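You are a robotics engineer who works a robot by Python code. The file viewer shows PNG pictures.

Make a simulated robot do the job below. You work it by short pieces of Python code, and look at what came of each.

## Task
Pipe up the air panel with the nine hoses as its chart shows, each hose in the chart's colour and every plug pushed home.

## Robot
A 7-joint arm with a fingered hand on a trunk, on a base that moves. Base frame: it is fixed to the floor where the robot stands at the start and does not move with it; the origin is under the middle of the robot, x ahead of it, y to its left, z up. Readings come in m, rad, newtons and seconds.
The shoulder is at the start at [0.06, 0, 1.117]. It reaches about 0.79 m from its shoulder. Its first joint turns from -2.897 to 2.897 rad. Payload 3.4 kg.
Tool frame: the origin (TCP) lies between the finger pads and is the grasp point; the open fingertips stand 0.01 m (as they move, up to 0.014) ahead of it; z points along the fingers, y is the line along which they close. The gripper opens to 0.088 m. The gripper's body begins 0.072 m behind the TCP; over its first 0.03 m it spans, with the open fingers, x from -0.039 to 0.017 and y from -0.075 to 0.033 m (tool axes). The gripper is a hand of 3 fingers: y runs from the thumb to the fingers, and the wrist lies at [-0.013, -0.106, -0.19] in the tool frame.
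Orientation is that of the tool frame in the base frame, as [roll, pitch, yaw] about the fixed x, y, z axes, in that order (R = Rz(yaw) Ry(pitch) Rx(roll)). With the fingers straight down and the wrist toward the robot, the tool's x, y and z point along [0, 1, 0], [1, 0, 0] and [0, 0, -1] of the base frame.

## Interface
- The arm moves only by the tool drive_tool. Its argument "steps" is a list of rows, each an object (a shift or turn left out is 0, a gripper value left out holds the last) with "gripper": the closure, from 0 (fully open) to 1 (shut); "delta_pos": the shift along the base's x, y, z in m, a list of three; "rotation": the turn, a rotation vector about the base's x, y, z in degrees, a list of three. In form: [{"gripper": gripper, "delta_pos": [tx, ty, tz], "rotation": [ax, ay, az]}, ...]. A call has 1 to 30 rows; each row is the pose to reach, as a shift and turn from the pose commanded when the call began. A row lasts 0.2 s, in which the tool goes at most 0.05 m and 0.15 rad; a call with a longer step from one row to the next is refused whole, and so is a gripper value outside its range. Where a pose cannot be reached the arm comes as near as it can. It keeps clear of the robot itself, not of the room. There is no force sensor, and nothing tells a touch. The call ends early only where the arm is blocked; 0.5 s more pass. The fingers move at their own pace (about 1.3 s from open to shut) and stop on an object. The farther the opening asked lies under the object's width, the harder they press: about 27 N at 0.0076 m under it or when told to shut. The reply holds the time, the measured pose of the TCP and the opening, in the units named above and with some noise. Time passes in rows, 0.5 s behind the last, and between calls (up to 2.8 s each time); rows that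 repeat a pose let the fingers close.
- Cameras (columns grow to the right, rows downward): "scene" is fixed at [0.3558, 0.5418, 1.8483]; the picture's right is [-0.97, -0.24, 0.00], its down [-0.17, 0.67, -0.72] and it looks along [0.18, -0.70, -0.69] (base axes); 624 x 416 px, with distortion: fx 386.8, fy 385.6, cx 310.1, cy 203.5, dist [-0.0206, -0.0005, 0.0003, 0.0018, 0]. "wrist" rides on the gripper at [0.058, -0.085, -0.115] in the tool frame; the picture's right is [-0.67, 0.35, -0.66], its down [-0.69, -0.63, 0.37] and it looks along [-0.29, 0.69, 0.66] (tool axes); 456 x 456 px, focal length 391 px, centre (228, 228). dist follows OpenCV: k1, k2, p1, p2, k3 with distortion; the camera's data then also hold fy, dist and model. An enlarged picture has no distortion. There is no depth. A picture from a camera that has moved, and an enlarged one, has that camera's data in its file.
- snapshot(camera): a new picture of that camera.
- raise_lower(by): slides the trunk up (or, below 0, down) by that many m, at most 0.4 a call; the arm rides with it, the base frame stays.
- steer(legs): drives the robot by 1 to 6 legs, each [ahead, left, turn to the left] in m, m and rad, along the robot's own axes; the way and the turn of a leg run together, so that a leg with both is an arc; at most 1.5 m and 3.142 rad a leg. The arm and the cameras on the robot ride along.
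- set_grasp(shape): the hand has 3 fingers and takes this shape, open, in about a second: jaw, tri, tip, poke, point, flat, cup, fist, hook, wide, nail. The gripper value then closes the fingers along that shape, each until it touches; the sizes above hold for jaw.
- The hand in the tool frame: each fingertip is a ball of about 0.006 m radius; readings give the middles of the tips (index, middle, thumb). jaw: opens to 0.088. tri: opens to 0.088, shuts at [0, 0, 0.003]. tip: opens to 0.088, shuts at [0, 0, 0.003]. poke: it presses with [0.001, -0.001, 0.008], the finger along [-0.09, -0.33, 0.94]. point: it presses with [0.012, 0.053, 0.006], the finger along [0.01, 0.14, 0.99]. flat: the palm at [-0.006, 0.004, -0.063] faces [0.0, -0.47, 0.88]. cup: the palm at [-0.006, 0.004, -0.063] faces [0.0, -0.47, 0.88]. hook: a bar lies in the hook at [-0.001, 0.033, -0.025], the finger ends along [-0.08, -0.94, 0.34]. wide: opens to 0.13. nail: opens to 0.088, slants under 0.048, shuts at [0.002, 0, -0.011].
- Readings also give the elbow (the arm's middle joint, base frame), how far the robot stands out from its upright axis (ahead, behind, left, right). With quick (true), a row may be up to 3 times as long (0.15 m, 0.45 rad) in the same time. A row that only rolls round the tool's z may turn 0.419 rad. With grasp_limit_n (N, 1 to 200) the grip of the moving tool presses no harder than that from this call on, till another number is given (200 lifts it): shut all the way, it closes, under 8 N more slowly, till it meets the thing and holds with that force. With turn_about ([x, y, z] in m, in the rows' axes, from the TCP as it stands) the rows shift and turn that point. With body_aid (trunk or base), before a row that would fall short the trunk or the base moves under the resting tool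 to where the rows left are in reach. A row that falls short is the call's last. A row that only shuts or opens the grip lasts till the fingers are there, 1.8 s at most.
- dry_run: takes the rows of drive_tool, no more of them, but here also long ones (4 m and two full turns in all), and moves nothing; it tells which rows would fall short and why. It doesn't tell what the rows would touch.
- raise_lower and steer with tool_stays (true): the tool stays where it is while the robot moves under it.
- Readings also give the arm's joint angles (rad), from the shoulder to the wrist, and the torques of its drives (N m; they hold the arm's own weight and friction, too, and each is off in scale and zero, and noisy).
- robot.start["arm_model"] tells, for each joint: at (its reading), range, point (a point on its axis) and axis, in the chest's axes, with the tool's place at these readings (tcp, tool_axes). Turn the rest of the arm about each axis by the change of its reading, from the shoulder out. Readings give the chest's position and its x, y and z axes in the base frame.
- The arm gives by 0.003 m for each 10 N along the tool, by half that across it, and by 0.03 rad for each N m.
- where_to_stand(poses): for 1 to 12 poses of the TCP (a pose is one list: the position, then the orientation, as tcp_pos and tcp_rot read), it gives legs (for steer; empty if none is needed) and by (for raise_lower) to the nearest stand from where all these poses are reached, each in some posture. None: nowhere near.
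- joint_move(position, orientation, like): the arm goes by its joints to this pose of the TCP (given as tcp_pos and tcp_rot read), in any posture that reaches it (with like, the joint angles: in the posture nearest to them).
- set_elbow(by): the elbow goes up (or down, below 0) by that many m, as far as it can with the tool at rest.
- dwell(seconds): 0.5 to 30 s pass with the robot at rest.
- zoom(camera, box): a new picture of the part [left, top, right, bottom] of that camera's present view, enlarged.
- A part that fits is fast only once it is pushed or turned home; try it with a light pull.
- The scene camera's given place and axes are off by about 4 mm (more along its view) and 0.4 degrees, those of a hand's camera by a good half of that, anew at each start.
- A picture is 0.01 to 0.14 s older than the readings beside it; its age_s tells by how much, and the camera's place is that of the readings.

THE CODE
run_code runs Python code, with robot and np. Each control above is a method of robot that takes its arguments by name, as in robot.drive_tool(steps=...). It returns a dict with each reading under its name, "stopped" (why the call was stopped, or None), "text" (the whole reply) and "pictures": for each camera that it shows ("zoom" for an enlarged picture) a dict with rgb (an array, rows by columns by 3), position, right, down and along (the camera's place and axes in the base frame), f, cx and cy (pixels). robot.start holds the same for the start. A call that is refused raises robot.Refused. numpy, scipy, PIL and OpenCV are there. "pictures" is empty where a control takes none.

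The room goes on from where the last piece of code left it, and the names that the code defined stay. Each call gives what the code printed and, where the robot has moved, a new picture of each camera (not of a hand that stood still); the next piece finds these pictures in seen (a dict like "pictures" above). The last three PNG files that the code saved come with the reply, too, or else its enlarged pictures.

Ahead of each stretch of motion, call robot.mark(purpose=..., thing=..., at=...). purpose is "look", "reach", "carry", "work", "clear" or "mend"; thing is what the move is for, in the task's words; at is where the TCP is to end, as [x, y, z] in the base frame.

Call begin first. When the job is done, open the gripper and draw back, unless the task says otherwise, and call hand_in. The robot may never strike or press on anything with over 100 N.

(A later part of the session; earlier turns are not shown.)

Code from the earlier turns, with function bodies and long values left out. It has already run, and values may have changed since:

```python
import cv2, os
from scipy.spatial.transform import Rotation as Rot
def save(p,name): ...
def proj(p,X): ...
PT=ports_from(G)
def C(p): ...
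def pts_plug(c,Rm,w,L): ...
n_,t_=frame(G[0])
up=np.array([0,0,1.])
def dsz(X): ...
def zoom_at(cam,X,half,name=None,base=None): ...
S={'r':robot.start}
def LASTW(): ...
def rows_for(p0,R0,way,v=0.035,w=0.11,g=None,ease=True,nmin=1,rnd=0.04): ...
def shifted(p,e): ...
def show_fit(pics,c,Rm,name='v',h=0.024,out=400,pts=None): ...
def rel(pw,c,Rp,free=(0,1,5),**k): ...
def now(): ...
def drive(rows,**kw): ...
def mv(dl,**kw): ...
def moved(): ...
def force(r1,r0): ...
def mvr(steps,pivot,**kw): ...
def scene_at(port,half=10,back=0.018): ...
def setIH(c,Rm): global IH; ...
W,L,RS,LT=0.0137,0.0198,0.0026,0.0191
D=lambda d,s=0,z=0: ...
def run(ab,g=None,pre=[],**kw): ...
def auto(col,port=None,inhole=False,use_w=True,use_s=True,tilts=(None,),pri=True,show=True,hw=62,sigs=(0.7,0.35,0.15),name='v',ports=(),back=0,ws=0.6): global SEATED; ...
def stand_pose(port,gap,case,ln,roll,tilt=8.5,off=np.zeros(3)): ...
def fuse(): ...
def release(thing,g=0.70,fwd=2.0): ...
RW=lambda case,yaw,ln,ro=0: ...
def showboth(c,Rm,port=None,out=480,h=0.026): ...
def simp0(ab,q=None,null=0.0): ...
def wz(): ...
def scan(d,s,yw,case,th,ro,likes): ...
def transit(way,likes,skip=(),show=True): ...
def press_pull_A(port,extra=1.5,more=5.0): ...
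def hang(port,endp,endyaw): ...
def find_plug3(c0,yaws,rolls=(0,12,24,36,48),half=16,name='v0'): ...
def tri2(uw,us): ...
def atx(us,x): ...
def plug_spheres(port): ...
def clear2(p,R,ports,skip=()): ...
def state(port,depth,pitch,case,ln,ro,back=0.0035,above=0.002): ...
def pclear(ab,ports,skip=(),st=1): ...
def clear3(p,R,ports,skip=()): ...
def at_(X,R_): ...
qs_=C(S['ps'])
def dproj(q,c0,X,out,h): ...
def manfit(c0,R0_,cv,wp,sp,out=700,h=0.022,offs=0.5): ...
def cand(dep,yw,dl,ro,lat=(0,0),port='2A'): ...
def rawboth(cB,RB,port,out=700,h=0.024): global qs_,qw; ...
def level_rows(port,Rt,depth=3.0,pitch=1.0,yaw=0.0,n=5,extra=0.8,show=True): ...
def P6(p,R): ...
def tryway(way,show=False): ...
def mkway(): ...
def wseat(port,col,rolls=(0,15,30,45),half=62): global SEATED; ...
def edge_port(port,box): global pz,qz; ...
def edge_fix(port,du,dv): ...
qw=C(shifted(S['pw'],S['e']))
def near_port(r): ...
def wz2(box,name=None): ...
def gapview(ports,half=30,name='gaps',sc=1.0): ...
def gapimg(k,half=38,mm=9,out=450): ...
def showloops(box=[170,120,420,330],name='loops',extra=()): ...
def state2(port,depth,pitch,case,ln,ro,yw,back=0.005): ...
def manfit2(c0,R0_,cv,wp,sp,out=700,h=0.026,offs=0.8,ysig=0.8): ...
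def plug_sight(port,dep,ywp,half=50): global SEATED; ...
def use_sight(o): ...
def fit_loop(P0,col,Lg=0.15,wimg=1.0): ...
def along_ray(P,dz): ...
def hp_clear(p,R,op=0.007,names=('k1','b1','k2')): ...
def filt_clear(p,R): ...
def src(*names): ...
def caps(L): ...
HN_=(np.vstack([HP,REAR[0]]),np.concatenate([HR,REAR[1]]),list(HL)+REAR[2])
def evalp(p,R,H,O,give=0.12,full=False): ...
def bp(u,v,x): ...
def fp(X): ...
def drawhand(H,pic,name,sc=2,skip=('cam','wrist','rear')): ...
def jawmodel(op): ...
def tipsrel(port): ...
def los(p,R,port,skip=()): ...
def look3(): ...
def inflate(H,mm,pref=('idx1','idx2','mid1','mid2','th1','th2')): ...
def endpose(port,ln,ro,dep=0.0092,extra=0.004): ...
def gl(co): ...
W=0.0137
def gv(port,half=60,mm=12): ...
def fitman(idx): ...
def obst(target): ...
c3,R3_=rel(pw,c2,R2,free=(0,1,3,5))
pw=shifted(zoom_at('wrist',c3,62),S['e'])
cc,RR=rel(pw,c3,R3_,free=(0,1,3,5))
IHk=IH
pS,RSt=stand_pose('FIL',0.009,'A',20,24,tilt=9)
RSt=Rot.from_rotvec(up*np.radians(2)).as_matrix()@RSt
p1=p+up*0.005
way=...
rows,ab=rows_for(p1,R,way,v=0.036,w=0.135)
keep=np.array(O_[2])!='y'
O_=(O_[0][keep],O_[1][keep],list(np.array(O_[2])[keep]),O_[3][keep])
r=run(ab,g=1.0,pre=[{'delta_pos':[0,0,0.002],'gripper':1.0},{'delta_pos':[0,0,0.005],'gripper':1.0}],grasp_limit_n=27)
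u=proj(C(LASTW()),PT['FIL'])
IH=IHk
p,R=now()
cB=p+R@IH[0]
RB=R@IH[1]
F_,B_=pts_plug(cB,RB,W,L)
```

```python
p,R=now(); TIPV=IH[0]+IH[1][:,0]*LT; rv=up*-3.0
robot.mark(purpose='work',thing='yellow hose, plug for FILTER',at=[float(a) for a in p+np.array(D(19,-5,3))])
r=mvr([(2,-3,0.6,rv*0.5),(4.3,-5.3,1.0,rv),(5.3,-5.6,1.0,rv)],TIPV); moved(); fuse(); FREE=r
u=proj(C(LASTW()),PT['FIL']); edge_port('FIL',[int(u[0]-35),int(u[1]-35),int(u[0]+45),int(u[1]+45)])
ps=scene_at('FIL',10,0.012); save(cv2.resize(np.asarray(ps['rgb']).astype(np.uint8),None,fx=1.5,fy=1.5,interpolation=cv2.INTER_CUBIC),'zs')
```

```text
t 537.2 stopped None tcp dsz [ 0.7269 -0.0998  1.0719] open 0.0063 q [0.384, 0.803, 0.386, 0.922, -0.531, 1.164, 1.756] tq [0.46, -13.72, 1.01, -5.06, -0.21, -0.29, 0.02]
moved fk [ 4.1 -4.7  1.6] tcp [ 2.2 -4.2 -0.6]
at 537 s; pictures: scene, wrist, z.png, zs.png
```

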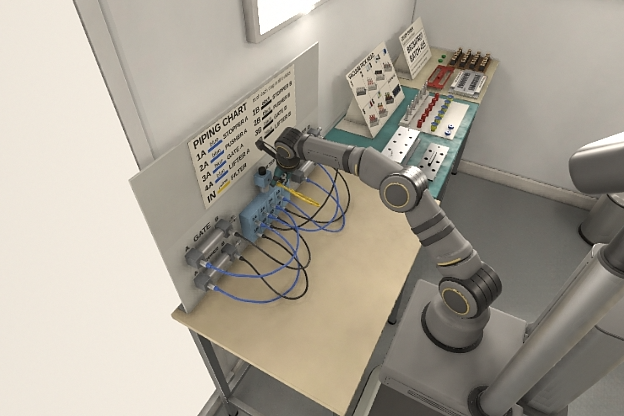

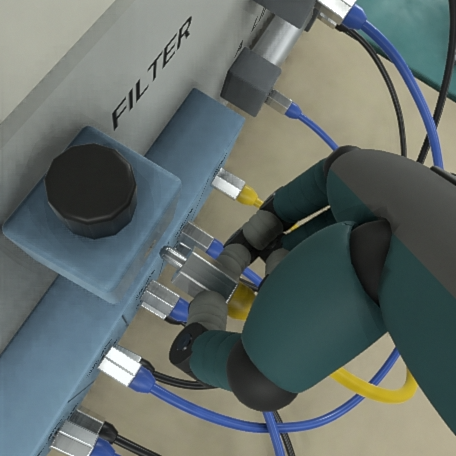

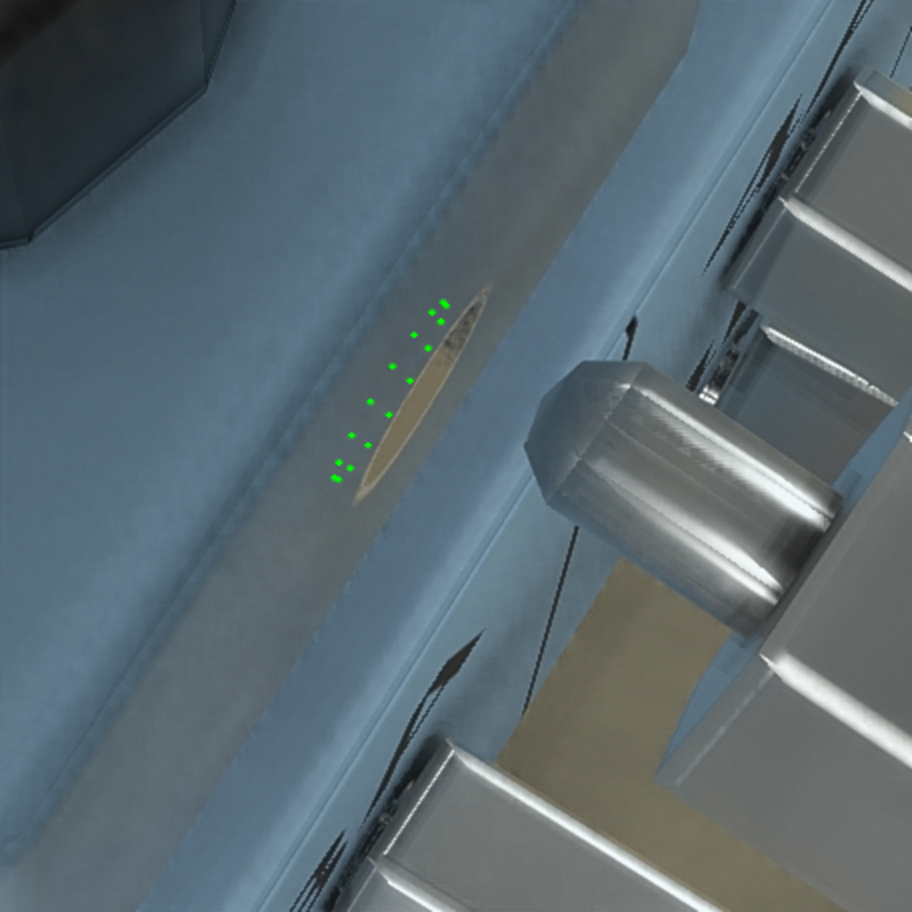

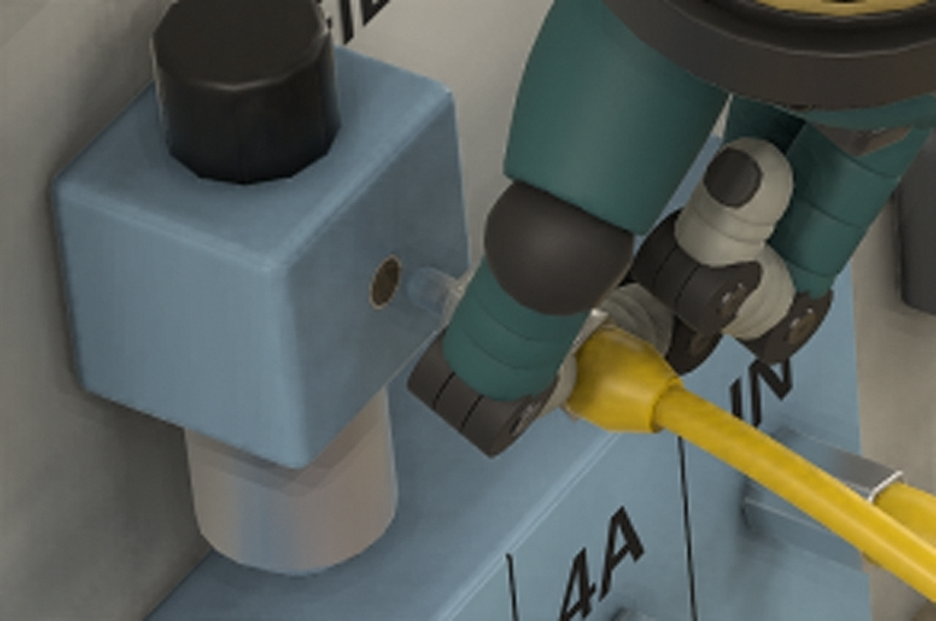

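```python
edge_fix('FIL',33,3); o=auto('y','FIL',tilts=(13,17),show=False); p,R=now(); cB=p+R@IH[0]; RB=R@IH[1]; showboth(cB,RB,'FIL',out=700,h=0.026)
```

```text
stand shift [ 0.3  0.4 -0.3] [-0.7 -0.   0.6  0.4 -0.5  0.1 -0.3  0.1  1.4  0.   0.5]
plug [ 0.7316 -0.1035  1.0848] ypr [-3.   3.7 55.7] | in hand [  8.   -1.3 -10.9] tilt 16.0 skew 1.0
score 0.58 tip - port [-3.2 -2.3 -0.9] scene off [ 0.2 -0.2  0.3] lean 20.6
at 537 s; pictures: v.png
```

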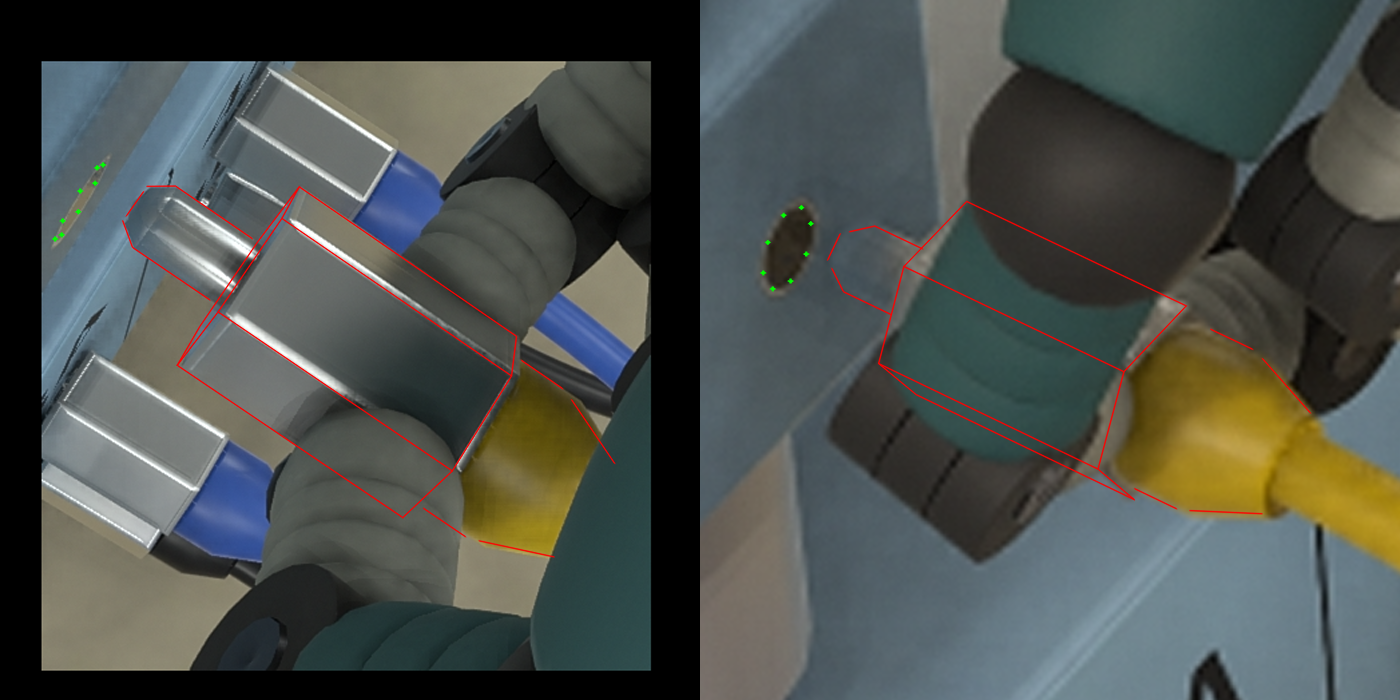

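```python
TIPV=IH[0]+IH[1][:,0]*LT; rv=up*1.5
r=mvr([(0.8,1.8,0.5,rv*0.7),(1.7,2.6,0.7,rv)],TIPV); moved(); fuse(); FREE=r; print(r['fingertips'])
u=proj(C(LASTW()),PT['FIL']); edge_port('FIL',[int(u[0]-35),int(u[1]-35),int(u[0]+45),int(u[1]+45)])
ps=scene_at('FIL',10,0.012); save(cv2.resize(np.asarray(ps['rgb']).astype(np.uint8),None,fx=1.5,fy=1.5,interpolation=cv2.INTER_CUBIC),'zs')
```

```text
t 538.0 stopped None tcp dsz [ 0.7293 -0.0974  1.0731] open 0.0061 q [0.384, 0.81, 0.391, 0.909, -0.529, 1.169, 1.737] tq [-0.43, -12.89, 0.92, -5.44, -0.31, -0.14, -0.03]
moved fk [1.  1.3 0.5] tcp [2.4 2.4 1.2]
[[0.0025, 0.0081, -0.0112], [-0.0067, -0.0028, -0.0502], [0.0037, -0.0125, -0.0114]]
at 538 s; pictures: scene, wrist, z.png, zs.png
```

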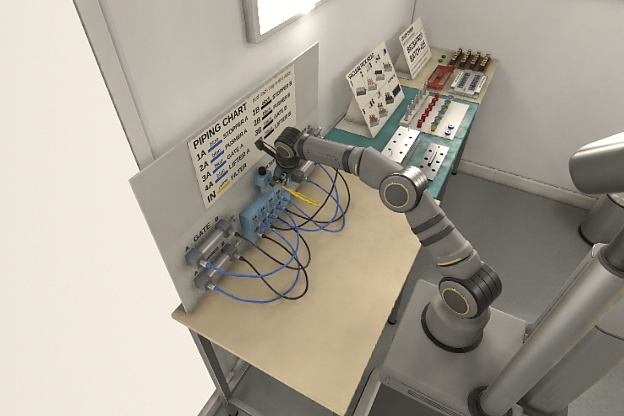

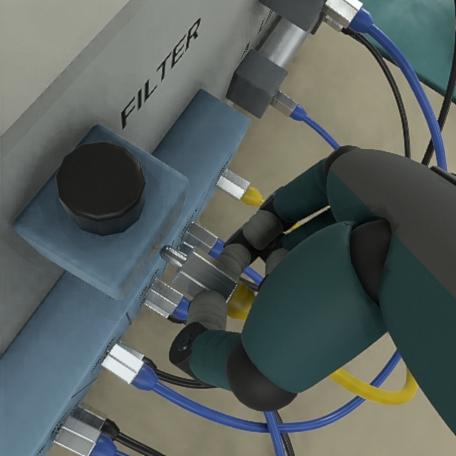

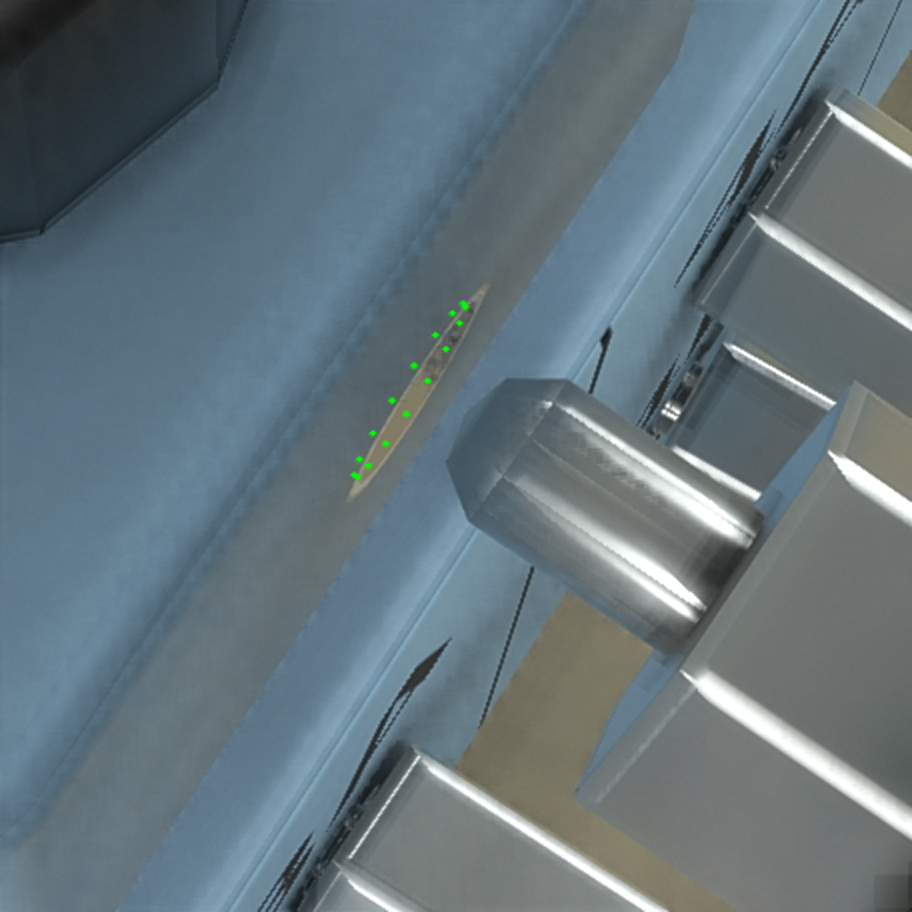

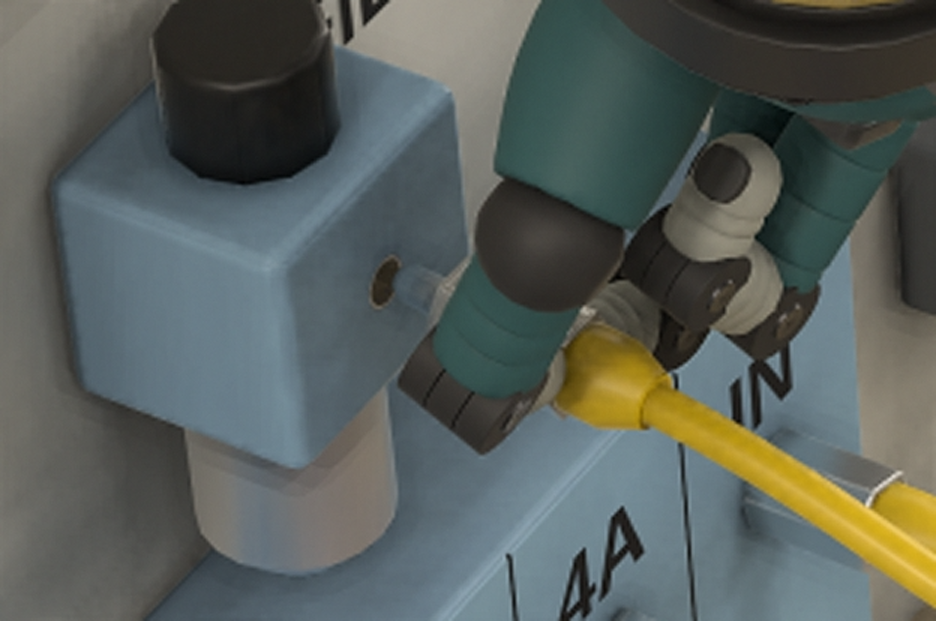

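```python
edge_fix('FIL',8,2); o=auto('y','FIL',tilts=(13,17),show=False); p,R=now(); cB=p+R@IH[0]; RB=R@IH[1]; rawboth(cB,RB,'FIL',out=700,h=0.026)
```

```text
stand shift [ 0.2  0.3 -0.4] [-0.2 -0.   0.4  0.4 -0.6  0.  -0.1  0.   0.1 -0.3  0.7]
plug [ 0.7331 -0.1017  1.0863] ypr [-2.2  5.  60.1] | in hand [  8.   -1.3 -11.2] tilt 14.8 skew 0.5
score 0.6 tip - port [-2.  -0.3  1.1] scene off [-0.1 -0.4  0.3] lean 20.2
at 538 s; pictures: v.png, raw.png
```

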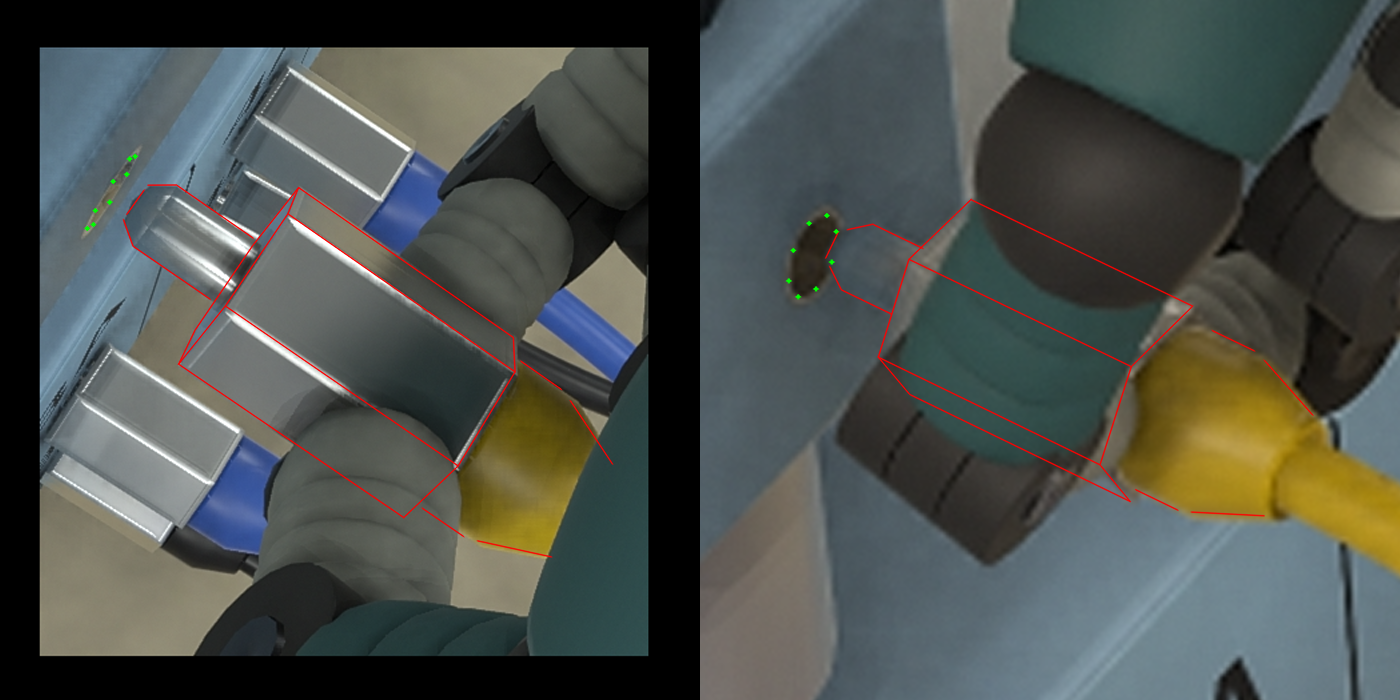

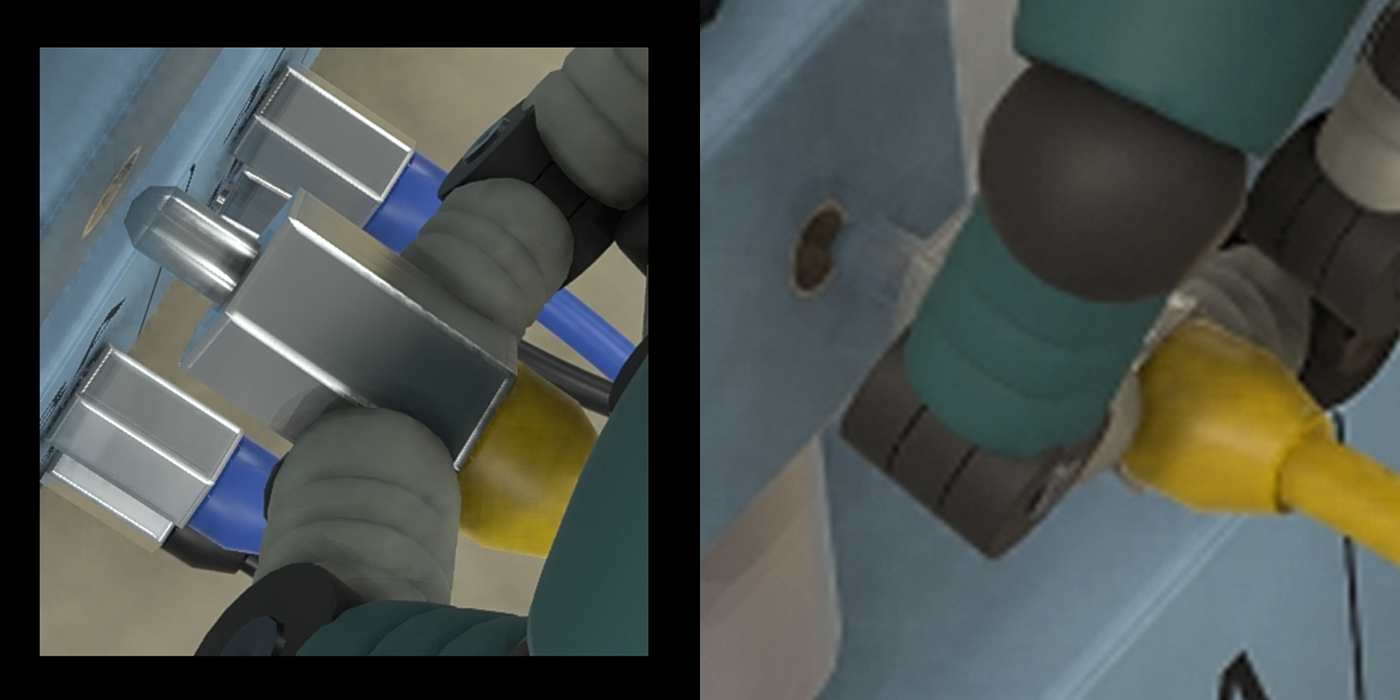

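```python
r=mv([(1.2,0.4,-1.0),(3.6,0.5,-1.0),(5.8,0.6,-0.8)]); moved(); fuse(); print(force(r,FREE),r['fingertips']); tips=tipsrel('FIL'); gv('FIL',half=70,mm=20)
```

```text
t 538.9 stopped None tcp dsz [ 0.7343 -0.0984  1.0715] open 0.006 q [0.368, 0.843, 0.386, 0.855, -0.532, 1.187, 1.73] tq [-0.84, -13.89, 1.5, -6.4, -0.22, -1.05, 0.03]
moved fk [ 5.3 -1.  -1.1] tcp [ 5.  -1.  -1.6]
[3.9 0.1 1.1] [[0.0032, 0.008, -0.0101], [-0.0067, -0.0028, -0.0502], [0.0027, -0.011, -0.0118]]
[[-20.5, -7.8, -8.3], [-43.7, -11.8, 27.4], [-21.7, 9.0, 0.6]]
camera [ 0.7449 -0.0721  1.2245]
at 539 s; pictures: scene, wrist, g.png
```

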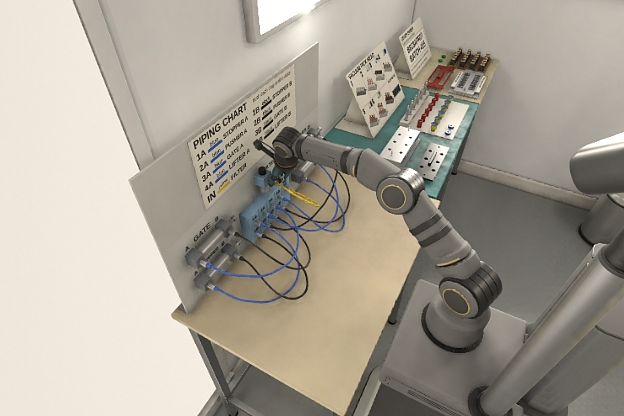

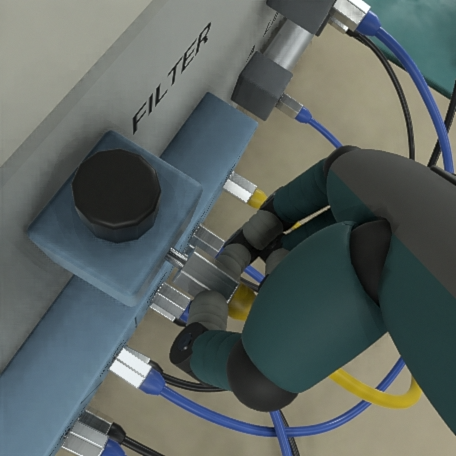

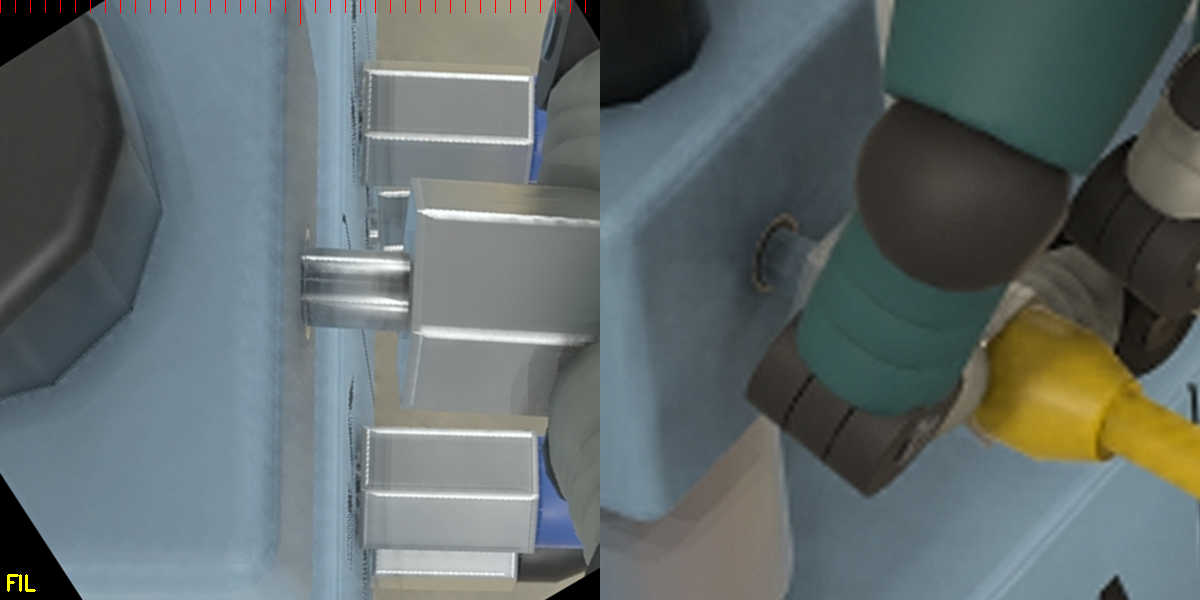

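```python
r=mv([(1,-0.3,1.6),(2,-0.6,3.0),(3,-0.8,4.2)]); moved(); fuse(); print(force(r,FREE),r['fingertips']); tips=tipsrel('FIL'); gv('FIL',half=70,mm=20)
```

```text
t 539.7 stopped None tcp dsz [ 0.735  -0.0995  1.0755] open 0.0054 q [0.361, 0.857, 0.384, 0.819, -0.531, 1.21, 1.719] tq [-1.57, -16.02, 1.95, -7.57, -0.12, -1.66, 0.13]
moved fk [ 1.2 -0.9  3.1] tcp [ 0.7 -1.1  4. ]
[5.7 0.7 4. ] [[0.0032, 0.008, -0.0101], [-0.0067, -0.0028, -0.0502], [0.0019, -0.0106, -0.0119]]
[[-19.0, -8.6, -5.2], [-42.1, -12.7, 30.4], [-21.0, 7.9, 3.4]]
camera [ 0.7475 -0.0729  1.2267]
at 540 s; pictures: scene, wrist, g.png
```

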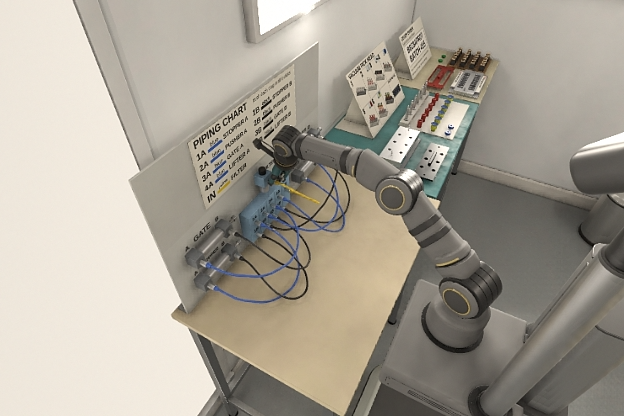

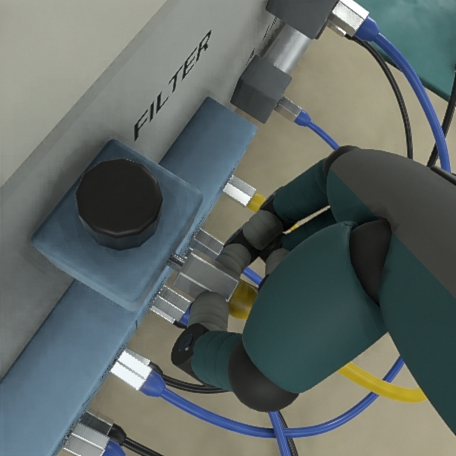

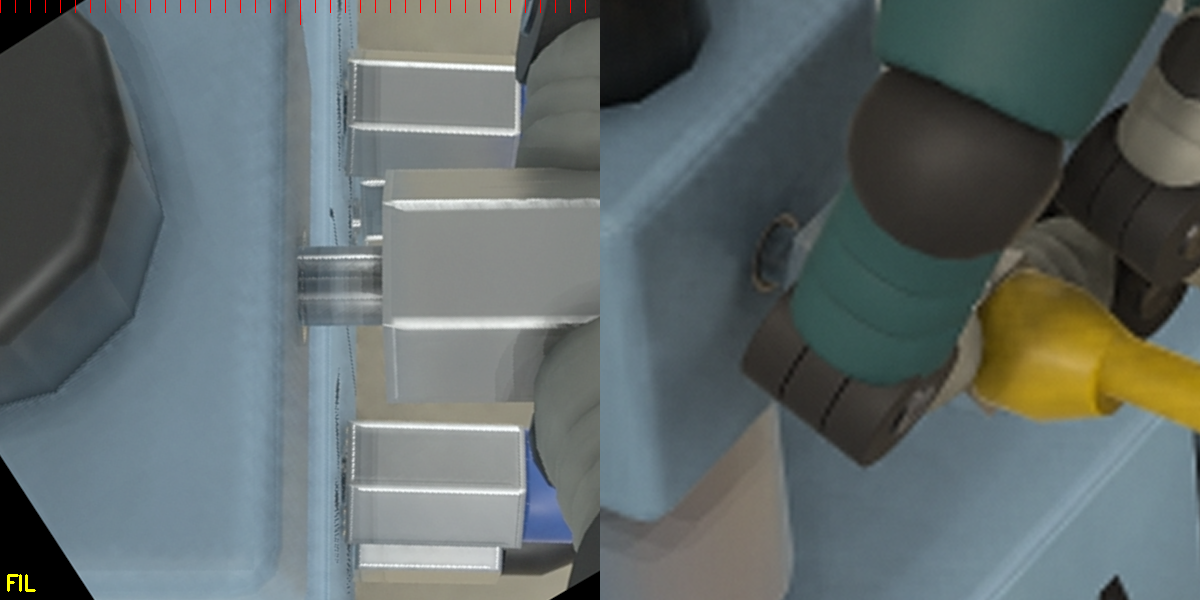

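```python
r=mv([(3,0.5,0.3),(6.5,1.0,0.6),(9.5,1.5,0.8),(12,1.9,1.0)]); moved(); fuse(); print(force(r,FREE),r['fingertips']); tips=tipsrel('FIL'); gv('FIL')
```

```text
t 540.9 stopped None tcp dsz [ 0.7453 -0.0991  1.0755] open 0.0052 q [0.323, 0.941, 0.375, 0.667, -0.538, 1.272, 1.698] tq [-4.24, -18.64, 3.71, -9.74, 0.36, -3.93, 0.32]
moved fk [10.6 -0.4  0.2] tcp [10.3  0.4  0. ]
[15.7  2.9  7.3] [[0.0022, 0.0092, -0.01], [-0.0067, -0.0028, -0.0502], [-0.0006, -0.0114, -0.0126]]
[[-10.7, -9.3, -5.7], [-32.8, -12.3, 30.9], [-14.2, 9.0, 3.9]]
camera [ 0.7565 -0.0729  1.2275]
at 541 s; pictures: scene, wrist, g.png
```

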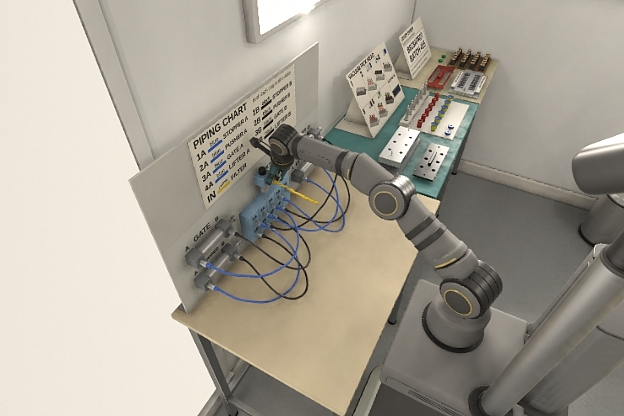

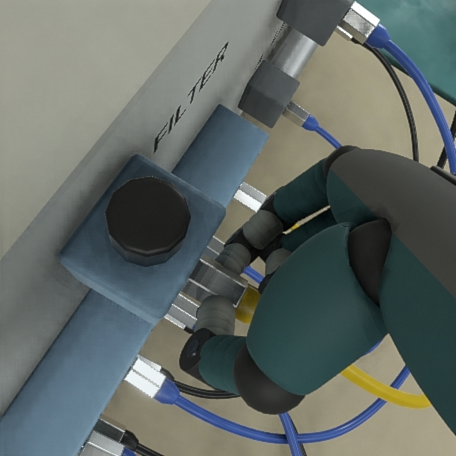

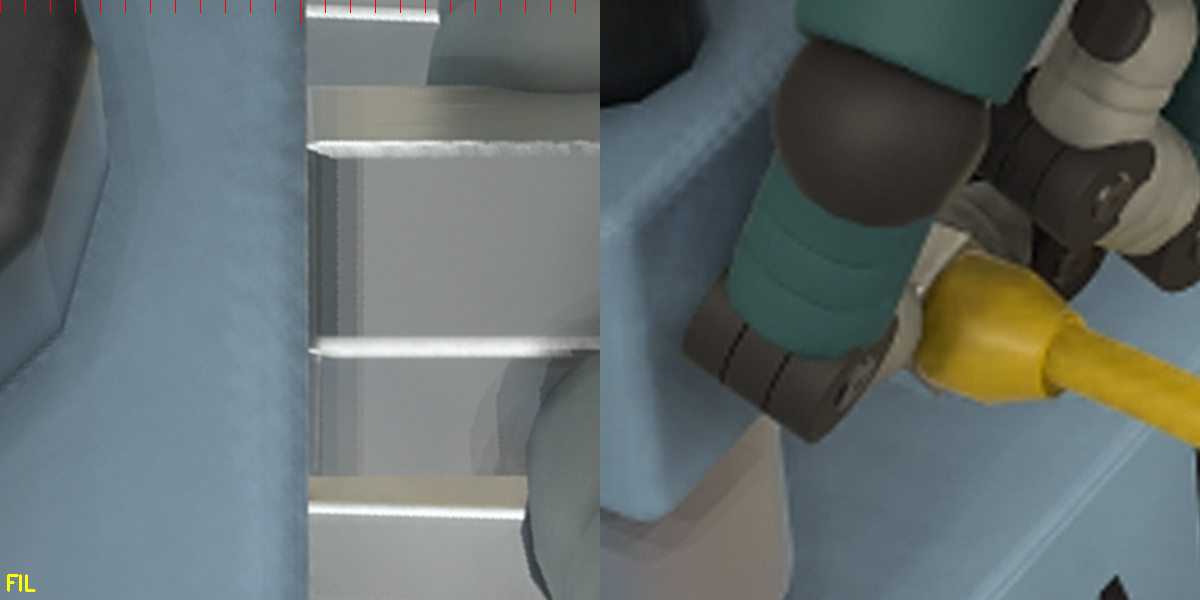

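```python
r=mv([(-4.5,-0.8,-1.0),(-9.2,-1.8,-2.2)]); moved(); fuse(); print(force(r,FREE),r['fingertips']); tips=tipsrel('FIL'); gv('FIL')
```

```text
t 541.6 stopped None tcp dsz [ 0.7428 -0.0994  1.0751] open 0.0053 q [0.346, 0.894, 0.379, 0.752, -0.529, 1.234, 1.703] tq [0.16, -15.17, 1.39, -5.04, -0.08, 0.16, -0.13]
moved fk [-4.6  1.1  0.1] tcp [-2.5 -0.3 -0.4]
[-3.   0.7  2. ] [[0.0022, 0.0084, -0.0101], [-0.0067, -0.0028, -0.0502], [0.0011, -0.011, -0.012]]
[[-13.0, -8.9, -6.4], [-35.1, -12.9, 29.8], [-14.9, 8.2, 2.7]]
camera [ 0.7537 -0.0733  1.2258]
at 542 s; pictures: scene, wrist, g.png
```

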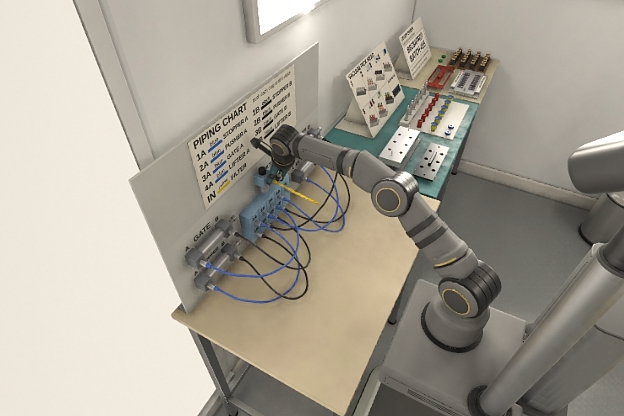

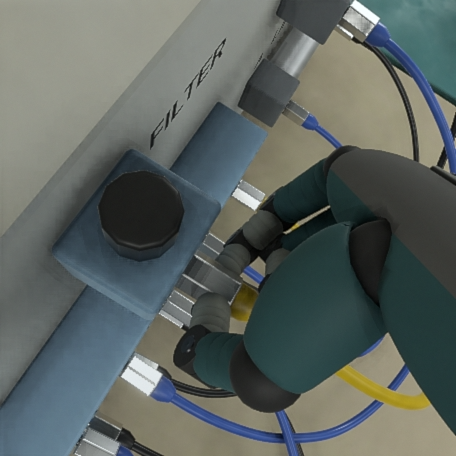

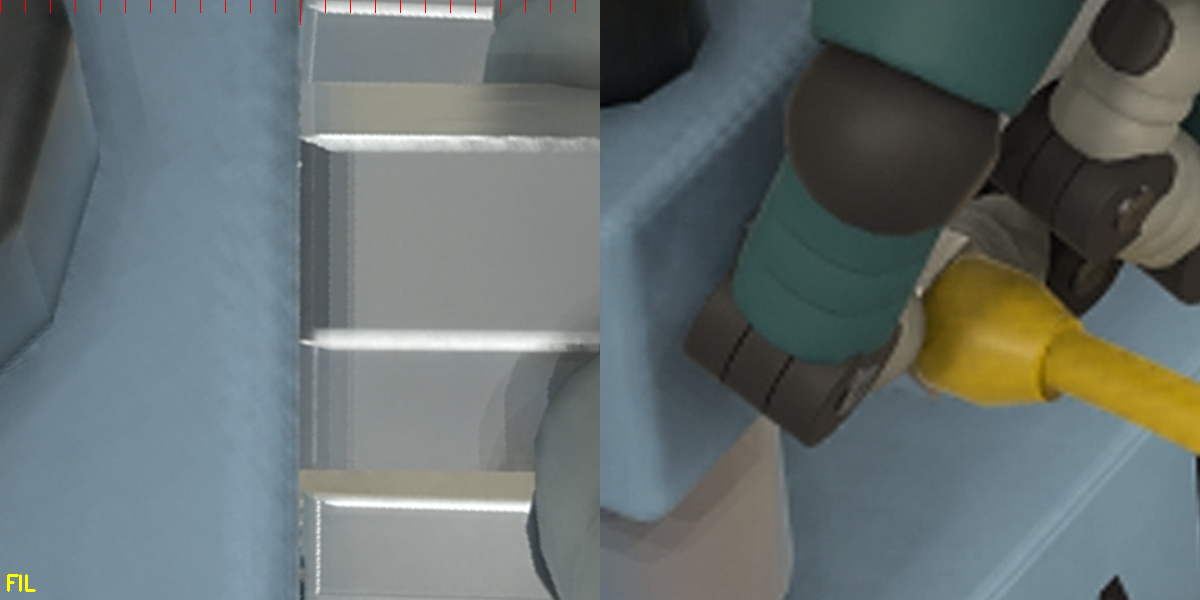

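```python
r=release('yellow hose, plug FILTER',g=0.72,fwd=0.3); fuse(); print(r['fingertips']); print('camera',np.round(dsz(C(LASTW())['position']),4))
def gaps(ks,name,out=460,mm=10):
    ims=[]; b_=C(LASTW())
    for k in ks:
        u,v=proj(b_,PT[k]); dist=np.linalg.norm(b_['position']-PT[k]); h=int(max(19,391*0.0125/dist/max(0.6,((PT[k]-b_['position'])@b_['along']/dist))**1.5)); print(k,round(u),round(v),round(dist,3),end=' | ')
        try: ims.append(gapimg(k,half=h,mm=mm,out=out))
        except Exception as e: ims.append(np.zeros((out,out,3),np.uint8))
    while len(ims)%3: ims.append(np.zeros((out,out,3),np.uint8))
    save(np.vstack([np.hstack(ims[i:i+3]) for i in range(0,len(ims),3)]),name)
gaps(['FIL','IN','2A','1A','1B','2B'],'g1'); gaps(['PUA','LIA','LIB','4A','3A','4B'],'g2')
```

```text
t 543.0 stopped None tcp dsz [ 0.7404 -0.0989  1.0761] open 0.0256 q [0.347, 0.888, 0.379, 0.757, -0.529, 1.234, 1.702] tq [-0.11, -13.39, 1.06, -5.0, -0.2, -0.22, -0.03]
[[0.0012, 0.0176, -0.0111], [-0.007, -0.0035, -0.0397], [0.001, -0.0199, -0.0117]]
camera [ 0.7524 -0.0733  1.2266]
FIL 180 268 0.142 | IN 232 188 0.27 | 2A 121 366 0.244 | 1A 73 442 0.25 | 1B 86 424 0.301 | 2B 124 362 0.296 | PUA 343 10 0.288 | LIA 284 106 0.362 | LIB 337 21 0.447 | 4A 200 240 0.254 | 3A 163 299 0.245 | 4B 190 257 0.304 |
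at 543 s; pictures: scene, wrist, g1.png, g2.png
```

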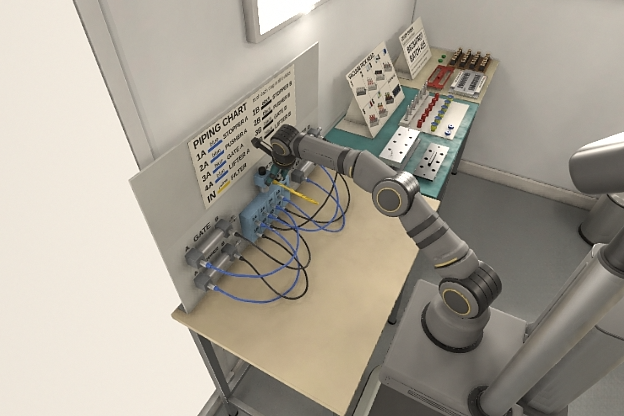

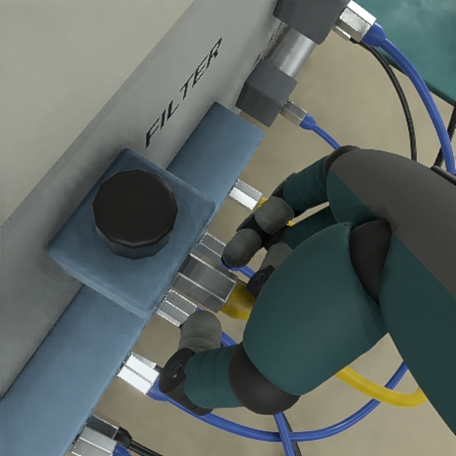

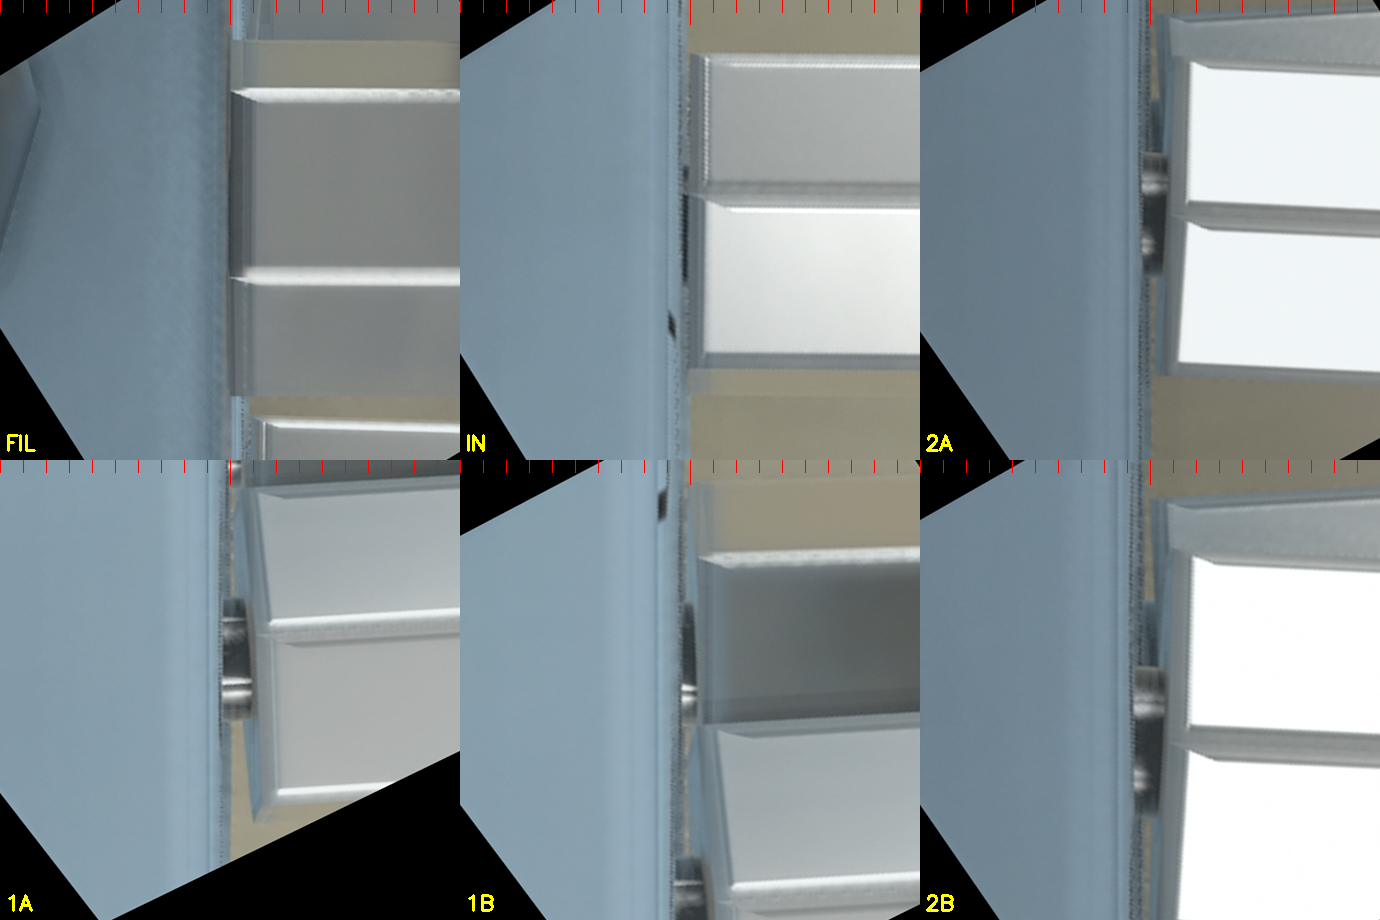

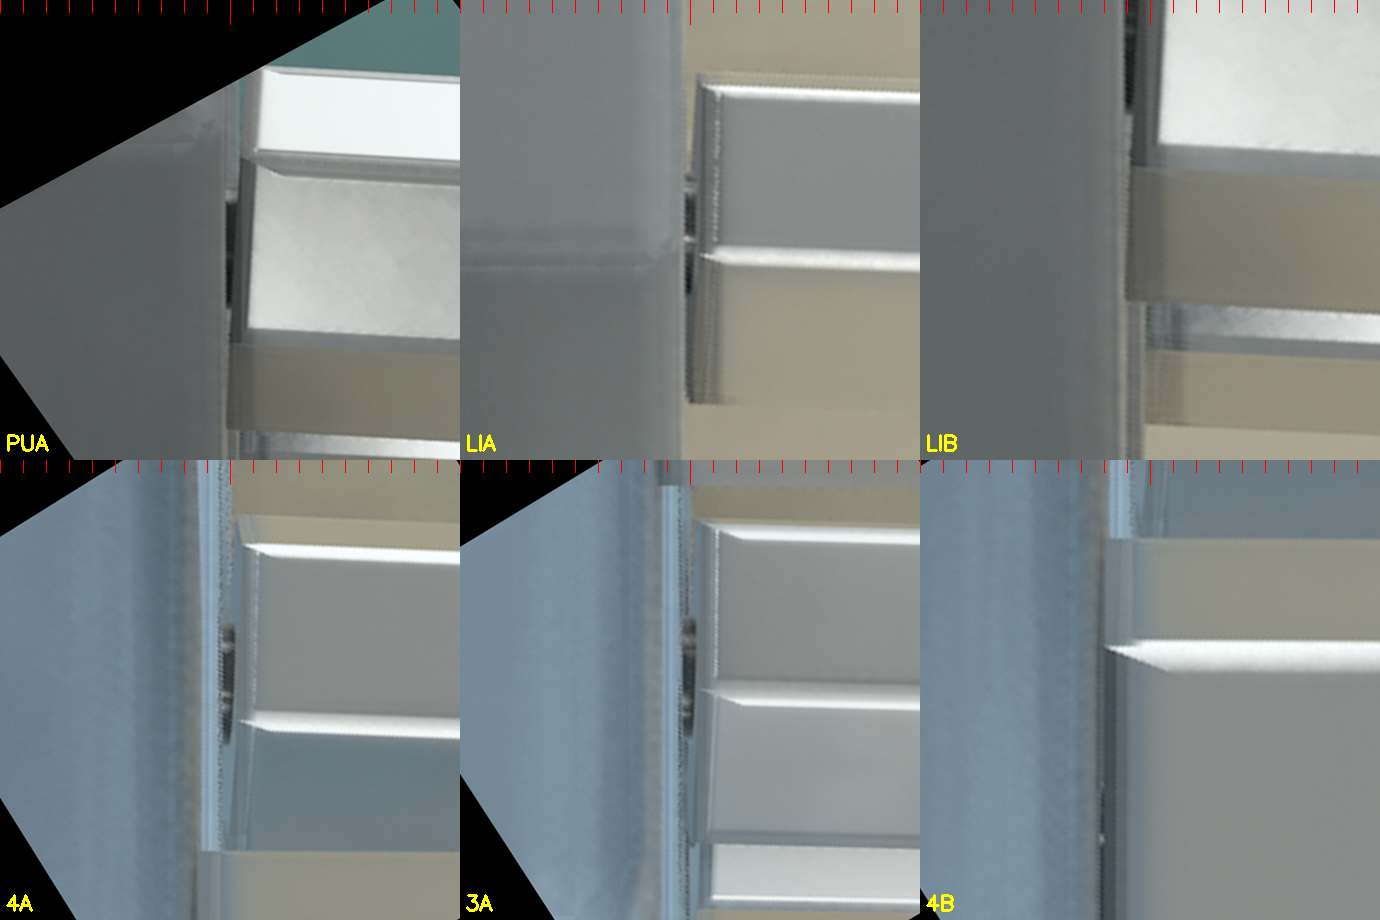

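```python
save(np.hstack([gapimg('2A',half=19,mm=6,out=720),gapimg('1A',half=19,mm=6,out=720)]),'g')
save(np.hstack([gapimg('1B',half=19,mm=6,out=720),gapimg('3A',half=19,mm=6,out=720)]),'g2')
```

```text
at 543 s; pictures: g.png, g2.png
```

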